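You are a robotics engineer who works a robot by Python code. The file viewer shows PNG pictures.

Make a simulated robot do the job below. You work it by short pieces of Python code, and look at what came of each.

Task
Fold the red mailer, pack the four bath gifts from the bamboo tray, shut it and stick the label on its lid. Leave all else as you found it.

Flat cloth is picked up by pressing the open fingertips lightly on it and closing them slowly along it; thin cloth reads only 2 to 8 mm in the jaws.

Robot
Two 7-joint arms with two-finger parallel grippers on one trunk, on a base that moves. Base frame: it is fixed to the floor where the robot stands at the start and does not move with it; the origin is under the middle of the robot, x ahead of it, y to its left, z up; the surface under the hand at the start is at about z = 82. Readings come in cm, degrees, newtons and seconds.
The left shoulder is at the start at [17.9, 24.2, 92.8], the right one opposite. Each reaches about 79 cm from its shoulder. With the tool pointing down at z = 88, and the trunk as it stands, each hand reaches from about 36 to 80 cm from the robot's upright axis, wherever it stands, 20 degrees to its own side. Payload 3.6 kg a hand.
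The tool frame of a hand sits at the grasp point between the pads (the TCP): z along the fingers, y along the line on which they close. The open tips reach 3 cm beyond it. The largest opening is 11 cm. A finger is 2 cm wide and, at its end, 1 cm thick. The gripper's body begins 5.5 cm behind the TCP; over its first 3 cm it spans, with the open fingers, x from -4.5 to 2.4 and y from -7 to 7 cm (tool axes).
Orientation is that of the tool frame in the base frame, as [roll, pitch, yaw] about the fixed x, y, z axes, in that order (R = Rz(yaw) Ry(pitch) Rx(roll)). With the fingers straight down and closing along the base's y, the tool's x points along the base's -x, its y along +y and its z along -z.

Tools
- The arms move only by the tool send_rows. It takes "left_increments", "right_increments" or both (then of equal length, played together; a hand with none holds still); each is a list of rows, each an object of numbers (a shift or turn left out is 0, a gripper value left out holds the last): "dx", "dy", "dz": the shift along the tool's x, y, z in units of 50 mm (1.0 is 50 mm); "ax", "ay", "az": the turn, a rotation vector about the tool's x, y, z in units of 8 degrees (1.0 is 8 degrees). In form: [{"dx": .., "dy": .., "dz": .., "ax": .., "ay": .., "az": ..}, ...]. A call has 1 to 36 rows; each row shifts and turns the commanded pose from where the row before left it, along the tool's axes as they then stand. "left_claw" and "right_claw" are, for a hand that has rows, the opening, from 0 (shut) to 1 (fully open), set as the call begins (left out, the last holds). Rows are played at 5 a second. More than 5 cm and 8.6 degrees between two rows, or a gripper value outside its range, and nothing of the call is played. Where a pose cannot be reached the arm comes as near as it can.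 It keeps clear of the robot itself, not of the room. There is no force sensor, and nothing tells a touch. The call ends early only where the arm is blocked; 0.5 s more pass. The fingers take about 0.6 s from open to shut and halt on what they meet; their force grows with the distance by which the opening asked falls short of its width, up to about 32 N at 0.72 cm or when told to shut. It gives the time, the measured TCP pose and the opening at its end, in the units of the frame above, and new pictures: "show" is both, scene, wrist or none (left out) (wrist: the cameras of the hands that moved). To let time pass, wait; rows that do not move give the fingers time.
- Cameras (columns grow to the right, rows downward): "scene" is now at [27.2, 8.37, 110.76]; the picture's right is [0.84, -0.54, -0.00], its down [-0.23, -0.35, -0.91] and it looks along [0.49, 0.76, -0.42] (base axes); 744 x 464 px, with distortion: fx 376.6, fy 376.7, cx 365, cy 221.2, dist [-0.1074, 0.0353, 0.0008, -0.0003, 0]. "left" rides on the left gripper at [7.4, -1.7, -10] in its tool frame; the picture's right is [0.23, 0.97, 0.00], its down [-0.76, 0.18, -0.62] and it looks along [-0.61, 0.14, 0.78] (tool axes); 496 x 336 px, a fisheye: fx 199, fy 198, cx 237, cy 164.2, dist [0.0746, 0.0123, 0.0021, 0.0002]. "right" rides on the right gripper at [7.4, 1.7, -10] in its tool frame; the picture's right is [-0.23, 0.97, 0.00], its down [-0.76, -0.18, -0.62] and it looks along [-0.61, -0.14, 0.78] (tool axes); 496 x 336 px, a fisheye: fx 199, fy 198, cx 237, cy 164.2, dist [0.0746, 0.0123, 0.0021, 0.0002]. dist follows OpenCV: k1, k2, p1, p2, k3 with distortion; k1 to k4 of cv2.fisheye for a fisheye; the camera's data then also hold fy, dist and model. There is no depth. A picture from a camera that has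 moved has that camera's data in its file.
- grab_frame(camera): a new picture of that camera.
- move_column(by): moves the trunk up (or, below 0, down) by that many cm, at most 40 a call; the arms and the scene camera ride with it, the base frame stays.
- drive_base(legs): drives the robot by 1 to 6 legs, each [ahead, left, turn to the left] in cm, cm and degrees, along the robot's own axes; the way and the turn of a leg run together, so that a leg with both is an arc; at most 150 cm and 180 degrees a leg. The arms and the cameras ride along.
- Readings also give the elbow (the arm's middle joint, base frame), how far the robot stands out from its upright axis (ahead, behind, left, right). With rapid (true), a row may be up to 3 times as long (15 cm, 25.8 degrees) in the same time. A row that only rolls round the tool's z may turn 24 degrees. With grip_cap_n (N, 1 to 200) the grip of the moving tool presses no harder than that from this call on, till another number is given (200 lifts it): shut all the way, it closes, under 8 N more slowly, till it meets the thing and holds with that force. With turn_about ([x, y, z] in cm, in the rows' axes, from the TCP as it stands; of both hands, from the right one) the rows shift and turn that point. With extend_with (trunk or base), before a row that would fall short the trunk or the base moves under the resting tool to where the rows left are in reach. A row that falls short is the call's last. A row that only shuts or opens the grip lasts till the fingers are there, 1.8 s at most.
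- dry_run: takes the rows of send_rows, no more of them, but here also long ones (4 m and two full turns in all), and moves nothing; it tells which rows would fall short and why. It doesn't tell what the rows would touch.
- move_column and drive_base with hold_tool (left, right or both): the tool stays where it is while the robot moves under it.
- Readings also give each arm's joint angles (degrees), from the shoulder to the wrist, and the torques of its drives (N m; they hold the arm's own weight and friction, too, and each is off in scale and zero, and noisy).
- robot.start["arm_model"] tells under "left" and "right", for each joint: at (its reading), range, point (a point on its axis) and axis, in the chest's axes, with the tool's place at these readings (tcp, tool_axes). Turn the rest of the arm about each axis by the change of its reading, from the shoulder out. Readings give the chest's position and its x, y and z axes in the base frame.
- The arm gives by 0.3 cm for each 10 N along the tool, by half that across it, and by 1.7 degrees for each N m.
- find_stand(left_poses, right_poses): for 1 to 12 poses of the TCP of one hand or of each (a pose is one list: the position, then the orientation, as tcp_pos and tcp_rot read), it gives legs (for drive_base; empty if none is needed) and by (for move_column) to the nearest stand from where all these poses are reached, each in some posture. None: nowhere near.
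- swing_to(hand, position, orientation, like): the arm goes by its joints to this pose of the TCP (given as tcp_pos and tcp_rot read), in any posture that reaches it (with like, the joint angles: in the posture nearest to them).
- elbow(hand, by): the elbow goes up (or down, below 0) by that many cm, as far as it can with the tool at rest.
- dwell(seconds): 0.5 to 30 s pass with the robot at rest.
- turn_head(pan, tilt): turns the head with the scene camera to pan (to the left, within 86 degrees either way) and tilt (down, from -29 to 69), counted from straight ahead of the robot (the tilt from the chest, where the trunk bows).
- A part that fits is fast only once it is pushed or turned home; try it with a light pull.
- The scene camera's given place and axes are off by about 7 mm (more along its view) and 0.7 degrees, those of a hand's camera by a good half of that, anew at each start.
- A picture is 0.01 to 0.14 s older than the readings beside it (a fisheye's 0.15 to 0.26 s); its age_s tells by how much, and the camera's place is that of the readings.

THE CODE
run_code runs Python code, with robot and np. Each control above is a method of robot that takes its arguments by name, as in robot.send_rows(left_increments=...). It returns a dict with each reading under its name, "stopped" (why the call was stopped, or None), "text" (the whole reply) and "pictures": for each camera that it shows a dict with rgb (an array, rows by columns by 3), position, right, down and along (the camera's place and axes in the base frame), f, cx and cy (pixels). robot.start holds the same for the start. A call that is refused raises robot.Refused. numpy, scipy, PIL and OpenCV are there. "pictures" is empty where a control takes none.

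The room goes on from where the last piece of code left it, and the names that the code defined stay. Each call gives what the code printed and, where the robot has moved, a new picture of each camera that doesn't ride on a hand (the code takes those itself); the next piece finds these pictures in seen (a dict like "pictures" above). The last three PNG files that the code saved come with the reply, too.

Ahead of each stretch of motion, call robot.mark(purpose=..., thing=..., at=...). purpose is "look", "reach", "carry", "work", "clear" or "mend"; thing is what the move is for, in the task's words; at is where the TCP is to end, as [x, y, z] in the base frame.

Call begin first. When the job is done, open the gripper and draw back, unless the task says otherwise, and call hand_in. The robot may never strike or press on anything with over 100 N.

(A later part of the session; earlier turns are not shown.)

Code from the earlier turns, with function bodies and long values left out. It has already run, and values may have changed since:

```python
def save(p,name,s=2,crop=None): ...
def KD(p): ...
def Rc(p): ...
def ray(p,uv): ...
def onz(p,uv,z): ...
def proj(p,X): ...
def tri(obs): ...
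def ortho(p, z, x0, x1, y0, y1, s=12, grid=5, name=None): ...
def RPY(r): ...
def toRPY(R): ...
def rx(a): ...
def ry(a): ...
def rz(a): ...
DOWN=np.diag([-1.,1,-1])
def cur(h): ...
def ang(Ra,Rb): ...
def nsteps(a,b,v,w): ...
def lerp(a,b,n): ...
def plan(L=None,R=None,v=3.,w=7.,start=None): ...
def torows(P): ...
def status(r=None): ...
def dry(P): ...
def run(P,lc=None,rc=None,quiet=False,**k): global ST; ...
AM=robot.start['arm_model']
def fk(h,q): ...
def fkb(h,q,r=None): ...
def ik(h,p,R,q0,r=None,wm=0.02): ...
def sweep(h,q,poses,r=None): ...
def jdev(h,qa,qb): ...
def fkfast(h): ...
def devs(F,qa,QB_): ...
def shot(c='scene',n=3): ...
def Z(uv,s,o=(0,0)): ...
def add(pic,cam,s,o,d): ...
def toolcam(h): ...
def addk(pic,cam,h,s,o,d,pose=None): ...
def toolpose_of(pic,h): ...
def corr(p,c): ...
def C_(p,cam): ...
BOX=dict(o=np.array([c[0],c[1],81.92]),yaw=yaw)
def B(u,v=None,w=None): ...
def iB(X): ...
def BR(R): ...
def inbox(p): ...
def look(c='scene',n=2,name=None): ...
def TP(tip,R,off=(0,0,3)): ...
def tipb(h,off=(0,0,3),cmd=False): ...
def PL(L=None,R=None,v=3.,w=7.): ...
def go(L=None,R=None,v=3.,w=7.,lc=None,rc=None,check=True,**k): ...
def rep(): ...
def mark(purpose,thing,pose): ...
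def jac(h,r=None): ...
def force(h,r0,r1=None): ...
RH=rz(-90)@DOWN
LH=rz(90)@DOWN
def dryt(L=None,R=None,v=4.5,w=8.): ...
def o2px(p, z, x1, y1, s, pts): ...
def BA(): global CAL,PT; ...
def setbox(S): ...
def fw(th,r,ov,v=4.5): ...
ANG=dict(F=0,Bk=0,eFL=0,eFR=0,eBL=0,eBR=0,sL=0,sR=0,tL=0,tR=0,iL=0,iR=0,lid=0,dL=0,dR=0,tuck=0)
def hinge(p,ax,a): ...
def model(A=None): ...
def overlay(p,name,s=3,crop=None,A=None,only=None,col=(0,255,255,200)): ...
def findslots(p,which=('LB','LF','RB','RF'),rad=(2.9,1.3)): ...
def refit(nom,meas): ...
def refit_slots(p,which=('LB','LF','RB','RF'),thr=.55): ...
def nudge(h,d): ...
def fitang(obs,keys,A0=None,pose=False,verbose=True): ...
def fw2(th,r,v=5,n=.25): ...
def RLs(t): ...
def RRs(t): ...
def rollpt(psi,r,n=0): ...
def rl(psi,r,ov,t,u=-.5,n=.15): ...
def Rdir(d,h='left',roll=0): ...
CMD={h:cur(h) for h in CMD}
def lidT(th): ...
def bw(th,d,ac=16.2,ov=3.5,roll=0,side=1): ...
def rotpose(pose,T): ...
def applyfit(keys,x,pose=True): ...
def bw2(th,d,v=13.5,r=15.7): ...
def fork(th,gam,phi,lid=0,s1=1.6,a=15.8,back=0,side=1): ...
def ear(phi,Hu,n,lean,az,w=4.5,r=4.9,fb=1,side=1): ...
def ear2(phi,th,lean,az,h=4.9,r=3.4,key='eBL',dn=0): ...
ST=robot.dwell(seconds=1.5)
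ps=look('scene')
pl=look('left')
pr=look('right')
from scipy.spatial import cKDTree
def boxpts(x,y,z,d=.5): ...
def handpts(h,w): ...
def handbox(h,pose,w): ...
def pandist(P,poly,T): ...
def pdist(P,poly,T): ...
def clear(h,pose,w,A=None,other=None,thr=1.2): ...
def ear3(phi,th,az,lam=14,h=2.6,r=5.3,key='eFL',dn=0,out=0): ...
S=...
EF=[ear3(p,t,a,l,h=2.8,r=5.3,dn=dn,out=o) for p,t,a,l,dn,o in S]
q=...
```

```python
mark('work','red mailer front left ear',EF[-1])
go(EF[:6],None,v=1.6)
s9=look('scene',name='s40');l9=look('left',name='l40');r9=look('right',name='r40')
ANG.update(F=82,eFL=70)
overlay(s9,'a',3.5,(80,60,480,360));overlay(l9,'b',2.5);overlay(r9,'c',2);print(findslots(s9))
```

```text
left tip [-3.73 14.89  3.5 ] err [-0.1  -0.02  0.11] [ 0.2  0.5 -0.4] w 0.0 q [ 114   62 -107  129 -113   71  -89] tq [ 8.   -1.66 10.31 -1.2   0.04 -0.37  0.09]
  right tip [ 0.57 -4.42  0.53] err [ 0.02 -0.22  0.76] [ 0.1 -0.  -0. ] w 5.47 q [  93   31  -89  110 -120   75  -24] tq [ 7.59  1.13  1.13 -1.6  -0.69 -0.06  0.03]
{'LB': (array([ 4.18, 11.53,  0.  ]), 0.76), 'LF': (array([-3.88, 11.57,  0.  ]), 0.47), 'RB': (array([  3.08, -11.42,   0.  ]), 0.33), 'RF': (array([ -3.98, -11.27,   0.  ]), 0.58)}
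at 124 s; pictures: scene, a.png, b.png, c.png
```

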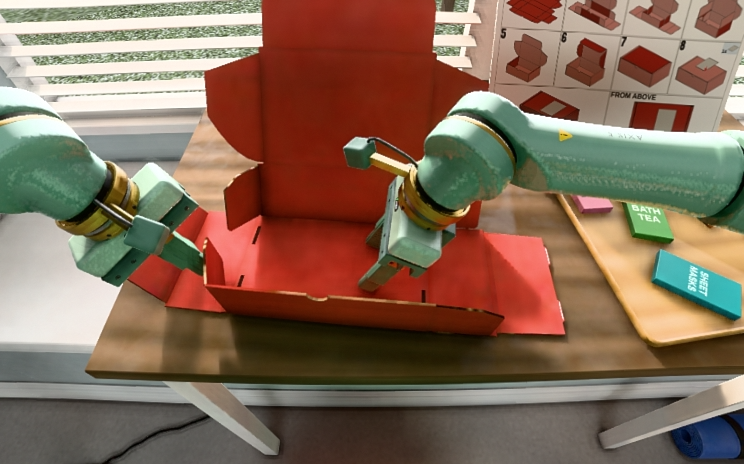

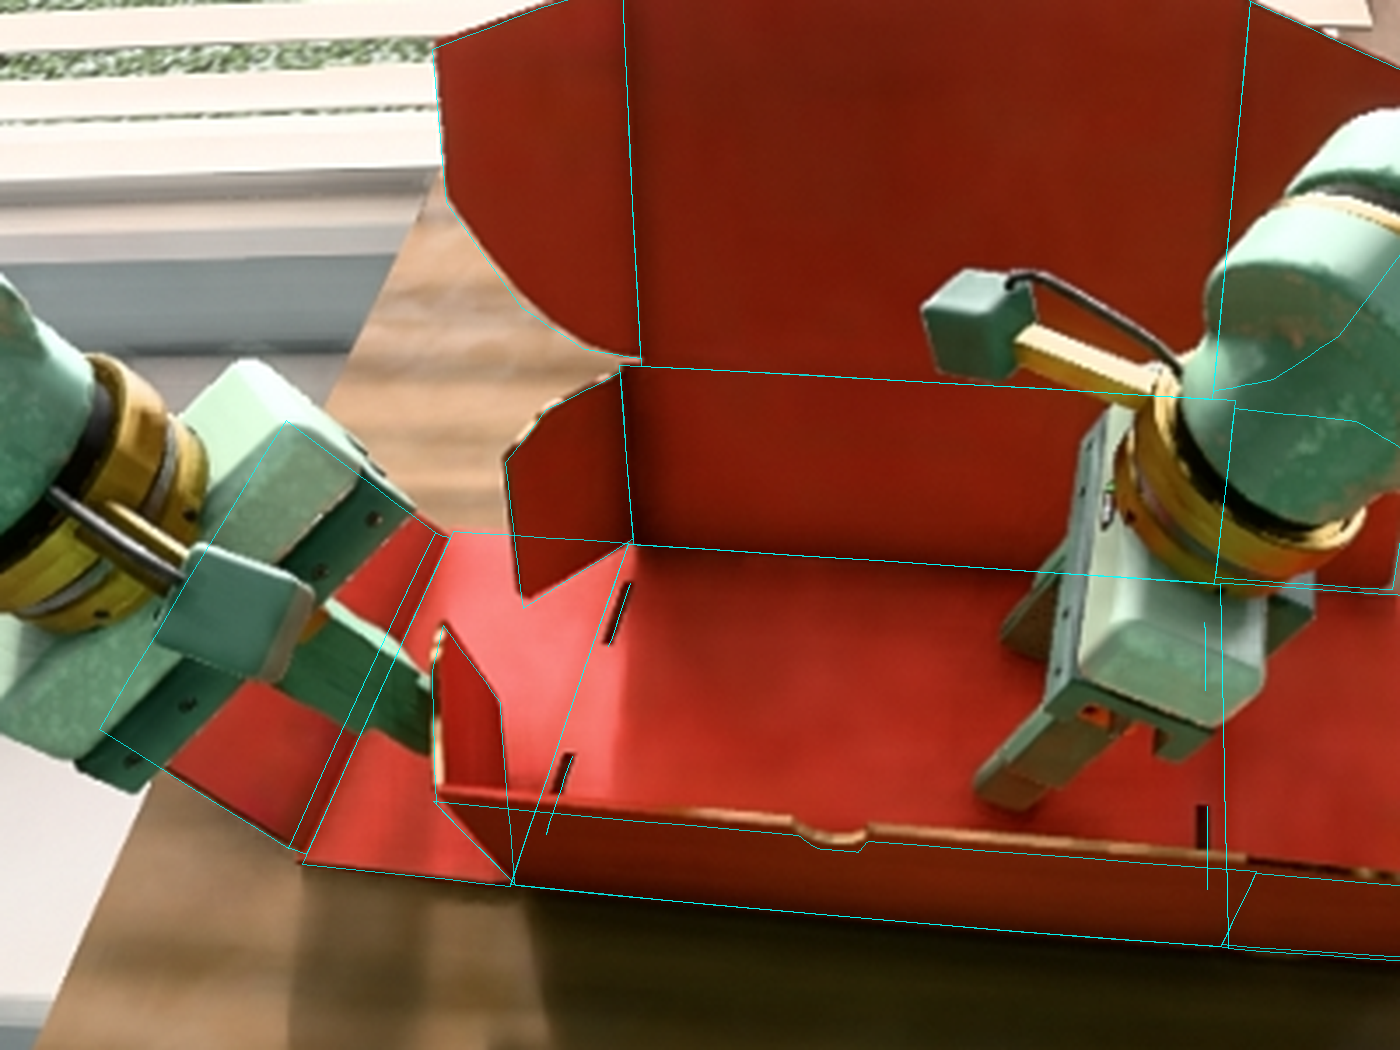

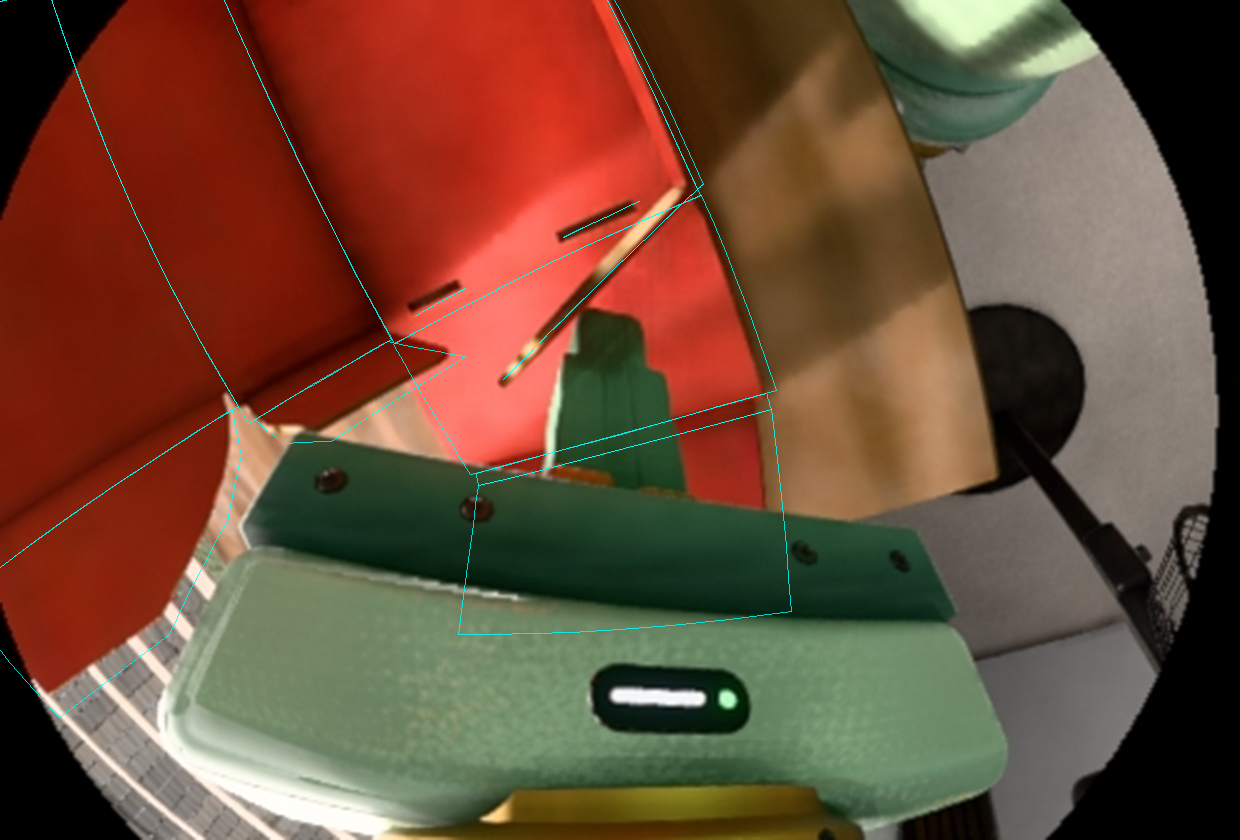

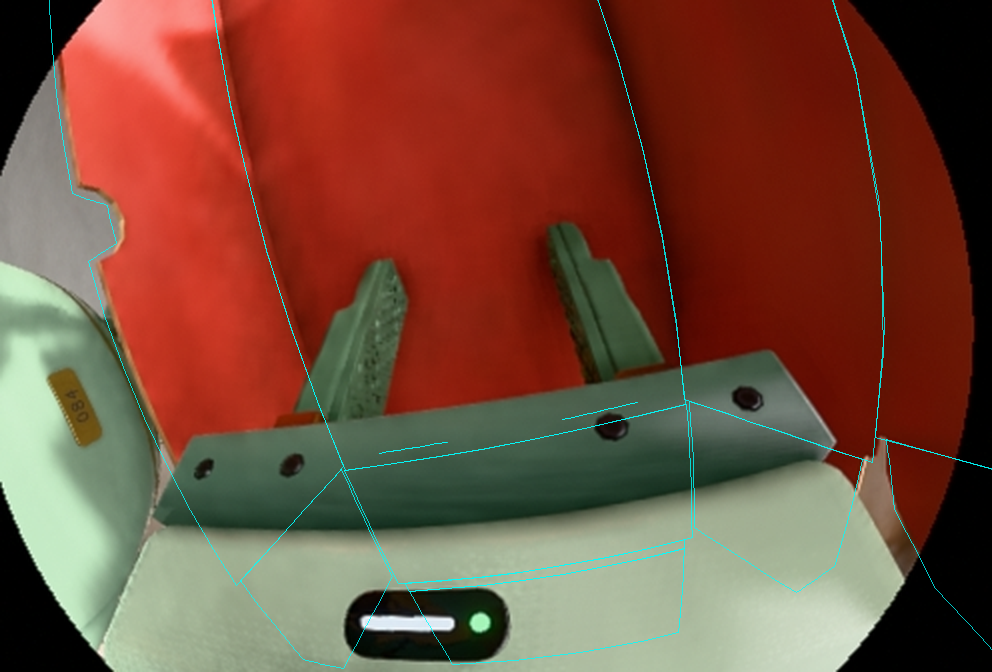

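```python
S=[(90,83,-58,12,0,3),(108,83,-72,14,0,2),(124,83,-84,14,0,5),(140,83,-90,14,0,8)]
EF=[ear3(p,t,a,l,h=2.85,r=5.2,dn=dn,out=o) for p,t,a,l,dn,o in S]
mark('work','red mailer front left ear',EF[-1])
go(EF,None,v=1.4)
s9=look('scene',name='s41');l9=look('left',name='l41')
ANG.update(F=83,eFL=140)
overlay(s9,'a',3.5,(80,60,480,360));overlay(l9,'b',2.5);print(findslots(s9))
```

```text
left tip [-3.76  8.87  3.52] err [-0.06  0.11  0.15] [-0.1 -0.  -0.4] w 0.0 q [ 114   46 -107  117  -98   76 -141] tq [ 9.51 -1.23 10.65 -1.26  0.49 -0.22  0.11]
  right tip [ 0.57 -4.42  0.53] err [ 0.02 -0.22  0.76] [ 0.1 -0.  -0. ] w 5.47 q [  93   31  -89  110 -120   75  -24] tq [ 7.42  1.3   1.08 -1.72 -0.74 -0.11  0.05]
{'LB': (array([ 4.23, 11.53,  0.  ]), 0.78), 'LF': (array([-3.83, 11.03,  0.  ]), 0.14), 'RB': (array([  3.08, -11.47,   0.  ]), 0.31), 'RF': (array([ -3.98, -11.27,   0.  ]), 0.74)}
at 127 s; pictures: scene, a.png, b.png
```

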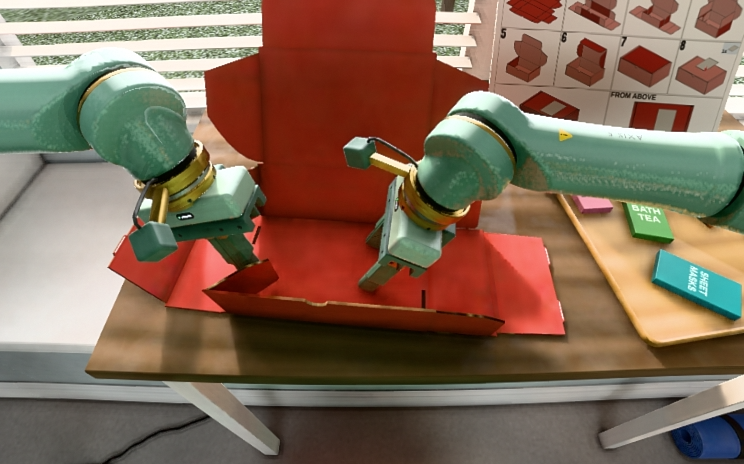

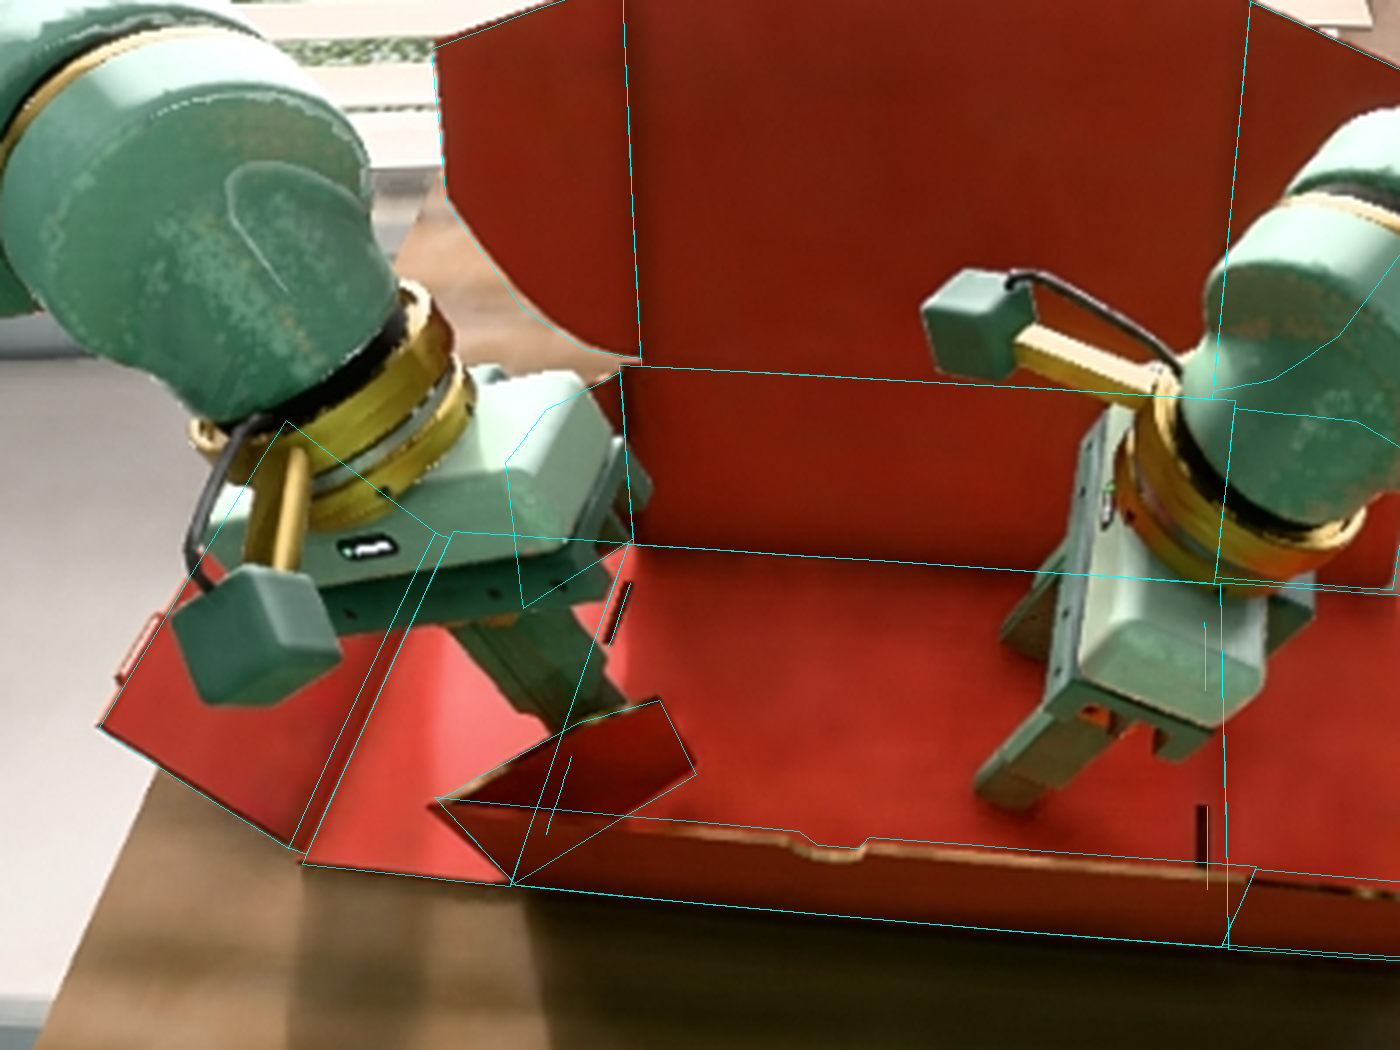

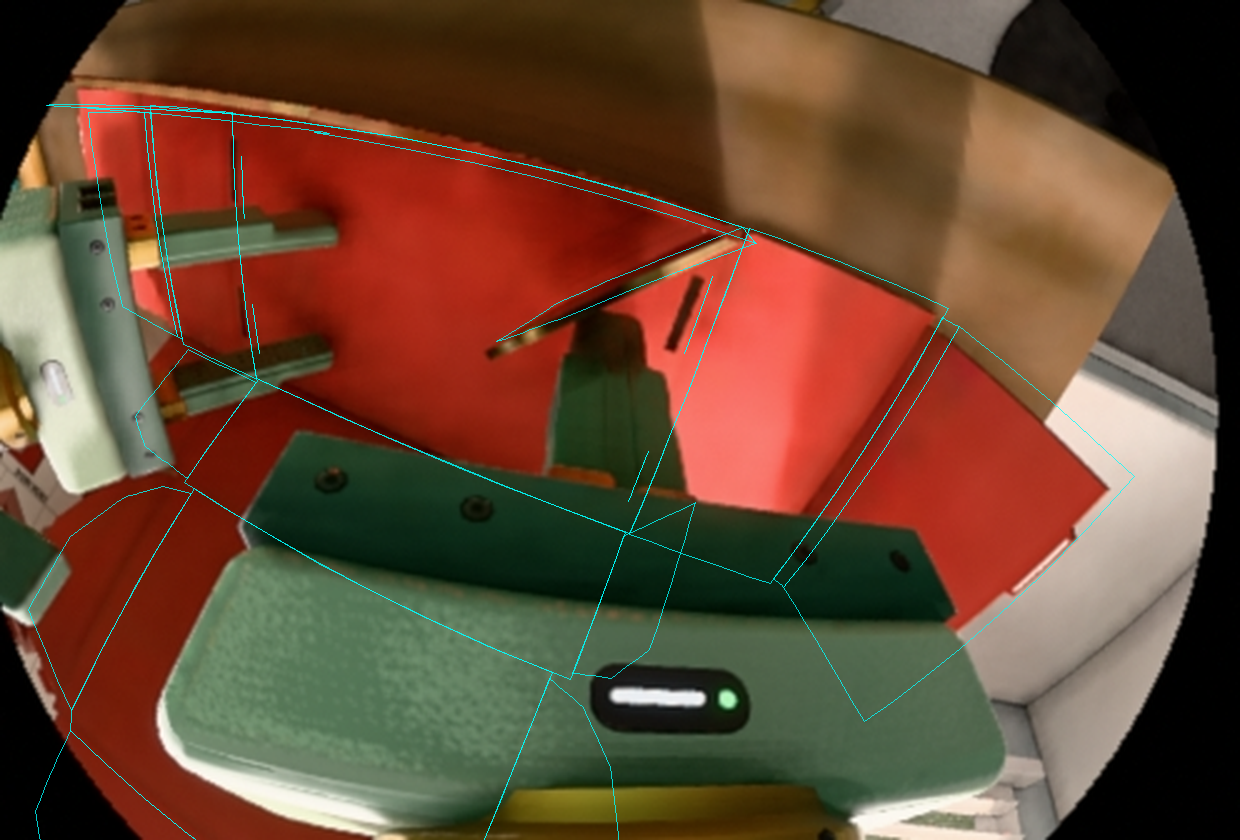

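```python
ST=robot.dwell(seconds=1.0)
BOX['o']=B(.12,.03,0)
def earpinch(phi,th,h=3.7,r=5.2,gam=24,key='eBL',back=(0,0)):
    fb=1 if key[1]=='B' else -1;side=1 if key[2]=='L' else -1
    _,T=model({('Bk' if fb>0 else 'F'):th,key:phi});Te=T[key];eh=fb*Te[:3,0];er=side*Te[:3,1];g=np.radians(gam)
    z=-(np.cos(g)*eh+np.sin(g)*er);x=-np.sin(g)*eh+np.cos(g)*er;x=x*fb
    return TP((Te@np.array([fb*(7.7+h+back[0]),side*(11.87+r+back[1]),-.125,1]))[:3],np.stack([x,np.cross(z,x),z],1))
A1={'F':78,'eFL':76}
W=[ear3(118,82,-86,14,h=3.1,r=5.5,out=4),ear3(98,81,-88,12,h=3.6,r=6,out=2),TP((-1.4,14.0,5.6),rz(-8)@rx(-6)@DOWN),earpinch(75,64,back=(.3,4.2)),earpinch(75,64)]
for w,ww in zip(W,(0,0,0,2.4,2.4)): print(iB(w[0]+w[1]@[0,0,3]),(-w[1][:,2])@rz(BOX['yaw']),w[1][:,0]@rz(BOX['yaw']),clear('left',w,ww,A1))
W2=[earpinch(p,t) for p,t in ((79,72),(83,81),(86,90))]
for w,(p,t) in zip(W2,((79,72),(83,81),(86,90))): print(iB(w[0]+w[1]@[0,0,3]),clear('left',w,.25,{**A1,'Bk':t,'eBL':p}))
q=np.array(ST['left_joint angles'])
for w in W+W2:
    q,e=ik('left',w[0],w[1],q);print(q.round(),round(e,2))
print(dryt(W+W2,None))
```

```text
[-2.71 10.46  3.83] [-0.02  0.28  0.96] [-1.   -0.07 -0.  ] hands 7.3 f+-eFL:0.09
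[-2.24 12.15  4.51] [-0.12  0.24  0.96] [-0.99 -0.06 -0.11] hands 8.5 f+-eFL:-0.12 f--eFL:0.22
[-1.4 14.   5.6] [0.01 0.1  0.99] [-0.99  0.14  0.  ] hands 8.6 f+-eFL:0.37 f--eFL:-0.10
[ 1.32 14.42  7.56] [0.05 0.11 0.99] [-0.97  0.24  0.02] hands 9.2 
[ 4.84 13.34  5.51] [0.05 0.11 0.99] [-0.97  0.24  0.02] hands 8.2 f+-eBL:1.16 f--eBL:0.97 body-dL:0.30
[ 4.01 12.98  5.09] hands 7.5 f+-eBL:0.12 f--eBL:-0.12 body-dL:0.71
[ 3.2  12.63  4.46] hands 6.9 f+-eBL:0.12 f--eBL:-0.12 body-dL:1.06
[ 2.52 12.36  3.7 ] hands 6.5 f+-eBL:0.12 f--eBL:-0.12
[ 106.   50.  -97.  119. -108.   83. -137.] 0.0
[ 109.   53.  -98.  123. -114.   82. -135.] 0.0
[ 116.   47. -104.  114. -108.   92. -155.] 0.0
[ 119.   43. -105.  105. -103.   95. -168.] 0.0
[ 116.   37. -107.   96. -102.   92. -171.] 0.0
[ 117.   40. -107.  106. -110.   86. -156.] 0.0
[ 118.   43. -109.  117. -122.   82. -139.] 0.0
[ 117.   44. -111.  125. -137.   81. -124.] 0.0
(12, 'every row is in reach')
at 128 s; pictures: scene
```

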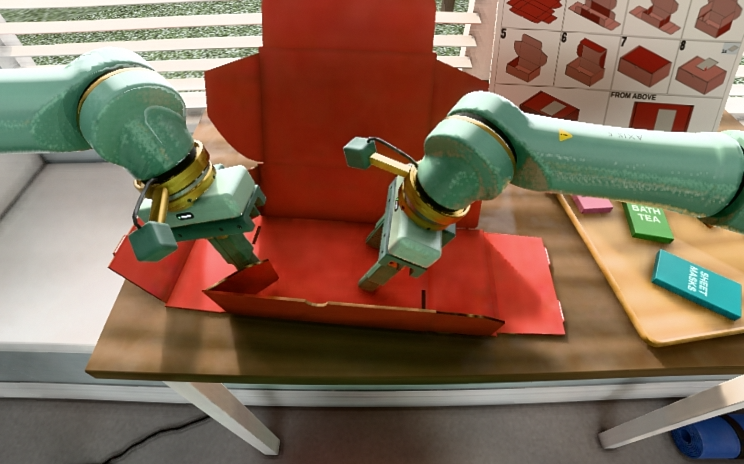

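```python
def side2d(al,psi,r=0,n=0,t=None):
    "point (|v|,w) r along the inner wall from its root, n off its outer (table-side) face; mid-plane hinges"
    t=psi/2 if t is None else t
    a,b,c=np.radians([al,al+t,al+psi]);e=lambda x:np.array([np.cos(x),np.sin(x)])
    return np.array([12.1,-.125])+7.65*e(a)+.65*e(b)+r*e(c)+(n+.125)*e(c-np.pi/2)
def outer2d(al,s,n=0):
    a=np.radians(al);e=lambda x:np.array([np.cos(x),np.sin(x)]);return np.array([12.1,-.125])+s*e(a)+(n+.125)*e(a-np.pi/2)
def VP(pt,lam,wd=0,u=0,side=1,pitch=0,yaw=0):
    "hand closing across the side wall, camera toward the robot; pt = (|v|,w) of the outer finger's inner tip edge"
    R=rz(yaw*side)@rx(-lam*side)@ry(-pitch)@DOWN
    return TP((u,side*pt[0],pt[1]),R,off=(0,side*wd/2,3))
q=np.array(ST['left_joint angles'])
for pitch in (0,12):
  for nm,w in [('pinch',VP(side2d(0,60,3),30,.25,-1,pitch=pitch)),('up',VP(side2d(72,23,3),-5,.25,-1,pitch=pitch)),('under',VP((18.5,1.3),55,9.5,-1,pitch=pitch)),('V',VP((12.3,2.8),60,9.5,-1,pitch=pitch)),('V2',VP((12.3,2.8),30,6,-1,pitch=pitch)),('V3',VP((12.3,1),0,1,-1,pitch=pitch))]:
    q,e=ik('left',w[0],w[1],q);print(pitch,nm,q.round(),round(e,2),fkb('left',q)[2][3].round())
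```

```text
0 pinch [ 102.   68.  -97.  107.  -90.   77. -172.] 0.72 [ 42. 116. 108.]
0 up [ 126.   39. -107.  112. -110.  104. -148.] 0.0 [ 51. 105. 118.]
0 under [  54.   61.  -41.  108.  -90.   82. -172.] 2.01 [ 40. 115.  98.]
0 V [  52.   53.  -38.  108.  -90.   82. -172.] 0.38 [ 42. 112.  95.]
0 V2 [  97.   54.  -88.  113.  -98.   76. -151.] 0.0 [ 48. 111. 107.]
0 V3 [ 113.   38. -109.  112. -114.   90. -138.] 0.0 [ 53. 104. 112.]
12 pinch [  87.   74.  -81.  116.  -98.   69. -165.] 0.0 [ 39. 118. 106.]
12 up [ 127.   43. -106.  123. -119.   99. -138.] 0.0 [ 50. 107. 118.]
12 under [  40.   63.  -29.  113.  -90.   72. -172.] 0.06 [ 37. 116.  96.]
12 V [  49.   61.  -41.  117.  -87.   61. -162.] 0.0 [ 39. 115.  97.]
12 V2 [  95.   59.  -88.  124. -110.   66. -136.] 0.0 [ 46. 113. 106.]
12 V3 [ 114.   41. -111.  123. -128.   85. -125.] 0.0 [ 52. 106. 113.]
at 128 s; pictures: none, as the robot has not moved
```

```python
def ep(phi,th,phiR,gam,**k):
    a=earpinch(phi,th,gam=gam,**k);R=earpinch(phiR,th,gam=gam,**k)[1];tip=a[0]+a[1]@[0,0,3];return (tip-R@[0,0,3],R)
W=[ear3(118,82,-86,14,h=3.1,r=5.5,out=4),ear3(98,81,-86,12,h=3.6,r=6,out=2,dn=.1),TP((-1.2,14.0,5.6),rx(-6)@ry(-8)@DOWN)]
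W1=[ep(75,64,85,33,back=(0,3.0)),ep(75,64,85,33,h=3.4,r=5.2)]
for w,ww in zip(W+W1,(0,0,0,2.4,2.4)): print(iB(w[0]+w[1]@[0,0,3]),(-w[1][:,2])@rz(BOX['yaw']),clear('left',w,ww,A1,thr=2))
print(dryt(W+W1,None))
mark('reach','red mailer back left ear',W1[-1])
go(W,None,v=2.0)
go(W1,None,v=1.8,lc=.22)
s9=look('scene',name='s42');l9=look('left',name='l42')
ANG.update(F=78,eFL=76)
overlay(s9,'a',3.5,(80,60,480,360));overlay(l9,'b',2.5)
```

```text
[-2.71 10.46  3.83] [-0.02  0.28  0.96] hands 7.3 f+-eFL:0.09 f--eFL:1.46
[-2.22 12.28  4.51] [-0.12  0.24  0.96] hands 8.7 f+-eFL:-0.12 f--eFL:0.15
[-1.2 14.   5.6] [-0.14  0.1   0.98] hands 8.9 f+-eFL:0.29 f--eFL:-0.12
[ 2.23 14.11  6.78] [-0.12  0.05  0.99] hands 8.5 f+-eBL:1.37 f--eBL:0.83
[ 4.71 13.34  5.24] [-0.12  0.05  0.99] hands 7.8 f+-eBL:0.83 f--eBL:0.81 body-dL:1.89
(6, 'every row is in reach')
  left tip [-1.17 14.12  5.64] err [0.05 0.11 0.05] [ 0.2  0.4 -0.3] w 0.0 q [ 124   48 -113  121 -110   81 -136] tq [ 8.59 -0.97 10.26 -1.83 -0.18 -0.27  0.13]
  right tip [ 0.46 -4.45  0.54] err [ 0.03 -0.22  0.76] [ 0.2 -0.  -0. ] w 5.47 q [  93   31  -89  110 -120   75  -24] tq [ 7.72  1.44  1.01 -1.49 -0.74  0.02  0.07]
  left tip [ 4.72 13.26  5.24] err [ 0.03 -0.08  0.  ] [0.1 0.3 0. ] w 2.41 q [ 122   38 -113  105 -107   82 -148] tq [10.78 -0.61 10.38 -2.07 -0.16 -0.22  0.14]
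  right tip [ 0.45 -4.44  0.54] err [ 0.03 -0.21  0.76] [ 0.2 -0.  -0. ] w 5.47 q [  93   31  -89  110 -120   75  -24] tq [ 7.2   0.99  0.96 -1.97 -0.7  -0.05  0.05]
at 130 s; pictures: scene, a.png, b.png
```

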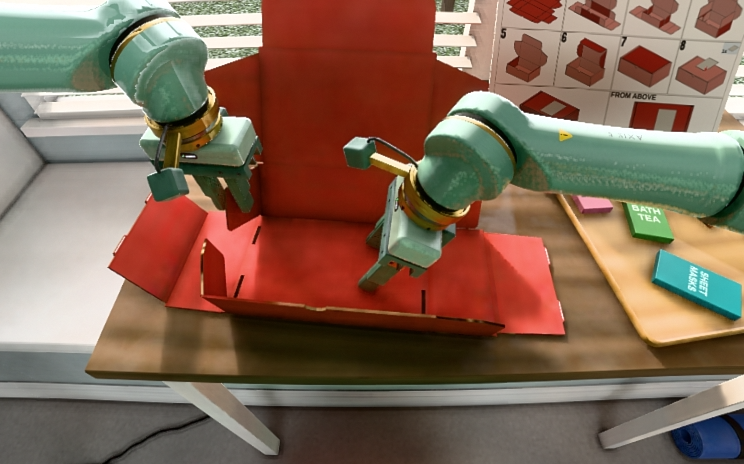

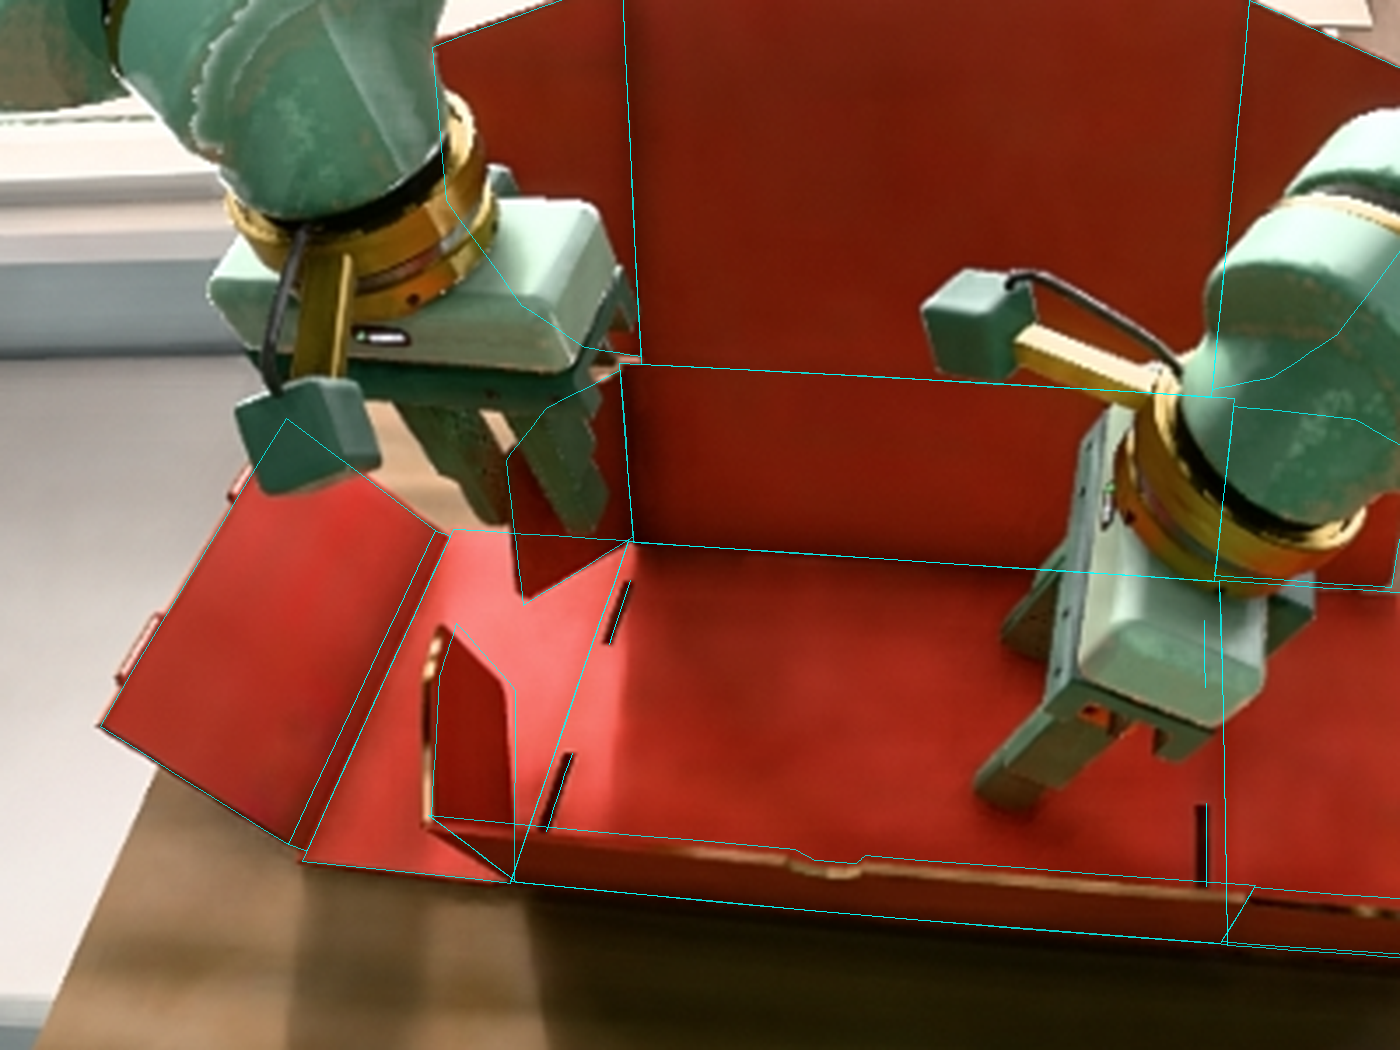

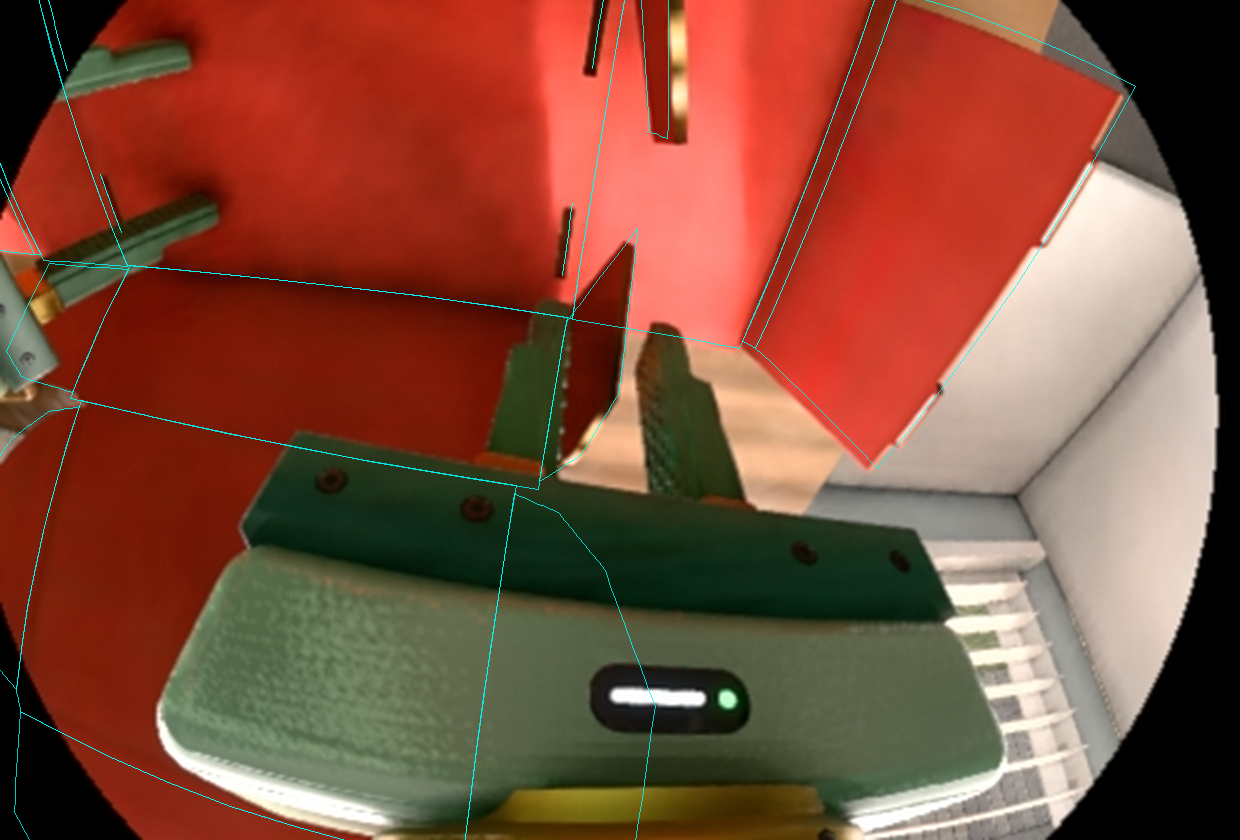

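```python
ANG.update(F=75.5,eFL=74)
Sx=((80,72,86,32),(85,81,88,29),(90,89.5,90,26))
W2=[ep(p,t,pr,g,h=3.4,r=5.2) for p,t,pr,g in Sx]
for w,(p,t,_,_) in zip(W2,Sx): print(iB(w[0]+w[1]@[0,0,3]),clear('left',w,.25,{'Bk':t,'eBL':p},thr=2))
print(dryt(W2,None))
mark('work','red mailer back wall',W2[-1])
ST=robot.send_rows(left_increments=[{}],left_claw=.005);print(ST['left_gripper_width'])
go(W2,None,v=1.0,w=5)
s9=look('scene',name='s43');l9=look('left',name='l43')
ANG.update(Bk=89.5,eBL=90)
overlay(s9,'a',3.5,(80,20,480,360));overlay(l9,'b',2.5)
```

```text
[ 3.9  12.9   4.81] hands 7.2 f+-eBL:-0.07 f--eBL:-0.12
[ 3.13 12.45  4.17] hands 6.5 f+-eBL:0.03 f--eBL:-0.12 body-dL:1.94
[ 2.53 12.    3.45] hands 5.9 f+-eFL:1.83 f+-eBL:0.12 f--eBL:-0.12 body-dL:1.89
(3, 'every row is in reach')
0.25
  err left [0.11 0.24 0.48] 0.8
  left tip [ 2.63 12.26  3.94] err [0.06 0.26 0.48] [ 0.1 -0.8  0.1] w 0.22 q [ 121   41 -117  126 -139   79 -114] tq [ 6.4  -2.5   7.16 -0.81  0.88 -0.31  0.01]
  right tip [ 0.4  -4.36  0.38] err [-0.02 -0.14  0.6 ] [ 0.3 -0.  -0. ] w 5.48 q [  93   31  -89  110 -120   74  -25] tq [ 7.01  1.32  0.32 -1.04 -0.35  0.58  0.09]
at 133 s; pictures: scene, a.png, b.png
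```

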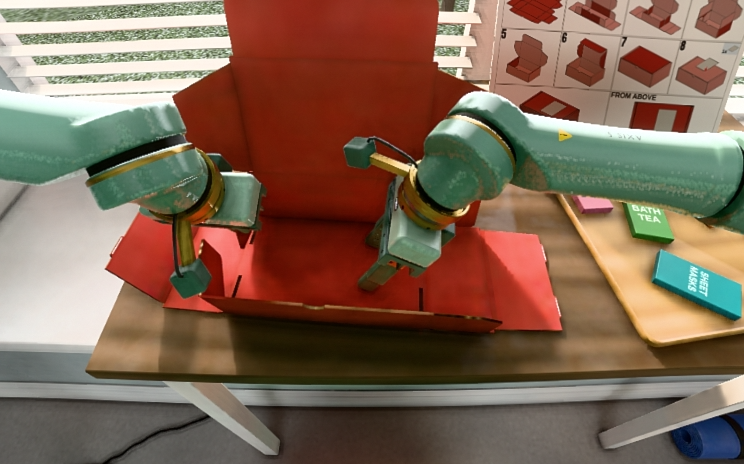

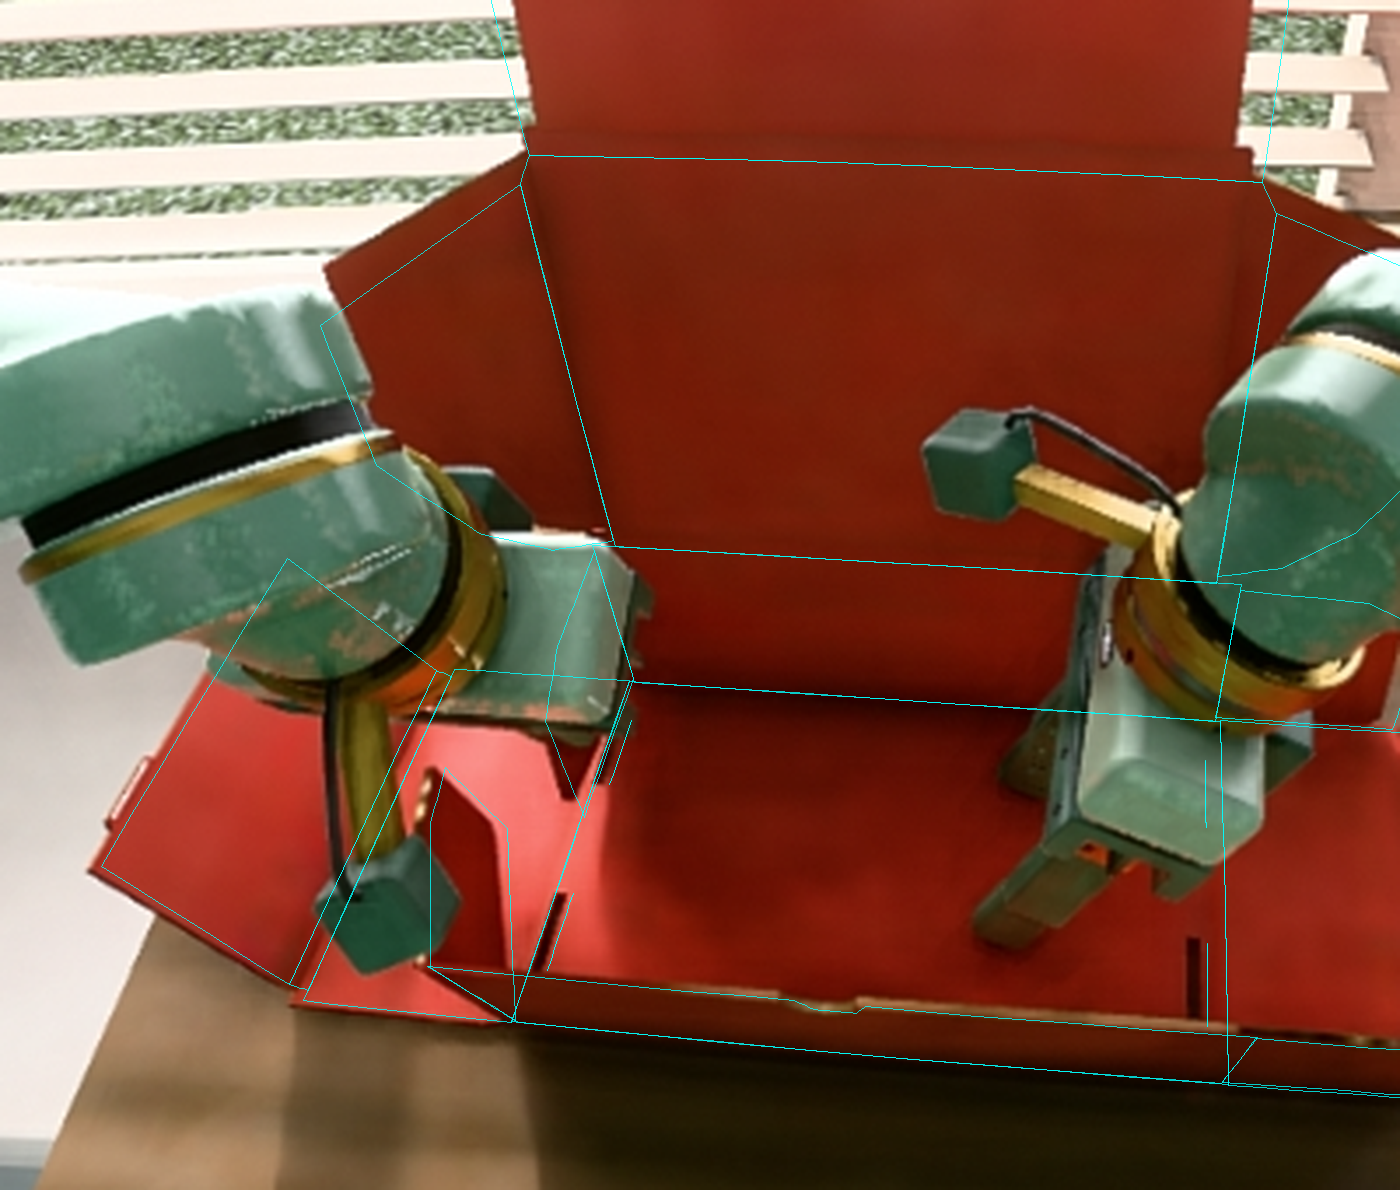

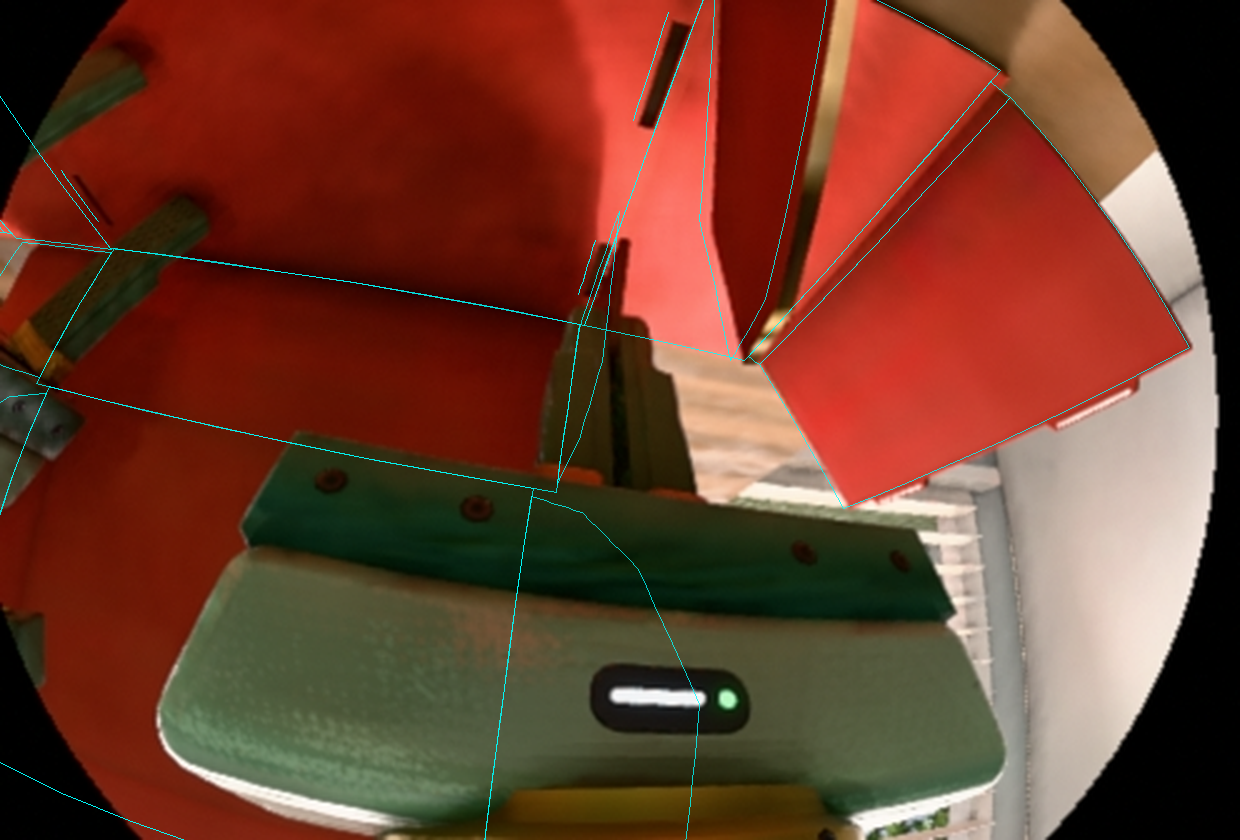

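```python
CMD['left']=cur('left')
def IP(al,psi,r,lam=None,u=-1,pitch=16,side=1):
    lam=90-al-psi if lam is None else lam
    return VP(side2d(al,psi,r,-.125),lam,0,u,side,pitch)
W=[TP((1.3,12.9,7.0),rx(-3)@ry(-22)@DOWN),TP((-.3,15.5,10.3),rx(-10)@ry(-18)@DOWN),TP((-1.8,21.5,10.6),rx(-22)@ry(-16)@DOWN),IP(0,60,9.4,u=-2.6)]
A2={'Bk':77,'eBL':76}
for w in W: print(iB(w[0]+w[1]@[0,0,3]),clear('left',w,2.6,A2,thr=1.5))
print(dryt(W+[IP(0,60,3)],None))
mark('reach','red mailer left side flap',IP(0,60,3))
ST=robot.send_rows(left_increments=[{}],left_claw=.24)
go(W,None,v=2.8)
s9=look('scene',name='s44');l9=look('left',name='l44')
ANG.update(A2);refit_slots(s9,('LB','LF','RF'))
overlay(s9,'a',3.5,(40,20,480,360));overlay(l9,'b',2.5)
```

```text
[ 1.3 12.9  7. ] hands 7.4 f+-eBL:0.53
[-0.3 15.5 10.3] hands 12.3 
[-1.8 21.5 10.6] hands 20.3 
[-2.6  25.01  8.34] hands 24.3 
(9, 'every row is in reach')
  err left [-0.   -0.32 -0.37] 0.7
  left tip [-2.57 24.7   7.96] err [ 0.06 -0.31 -0.37] [-0.   0.7 -0. ] w 2.64 q [ 121   82 -110  120  -90   68 -167] tq [ 5.74 -2.99 10.26 -1.24  0.44 -0.33  0.11]
  right tip [ 0.4  -4.36  0.38] err [-0.02 -0.14  0.6 ] [ 0.3 -0.  -0. ] w 5.48 q [  93   31  -89  110 -120   74  -25] tq [ 6.85  1.69  0.34 -1.16 -0.4   0.61  0.08]
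{'LB': (array([ 4.03, 11.88,  0.  ]), 0.68), 'LF': (array([-4.13, 11.88,  0.  ]), 0.82), 'RF': (array([ -3.83, -10.97,   0.  ]), 0.78)}
shift [0.09 0.46] turn 0.65 resid 0.08
at 136 s; pictures: scene, a.png, b.png
```

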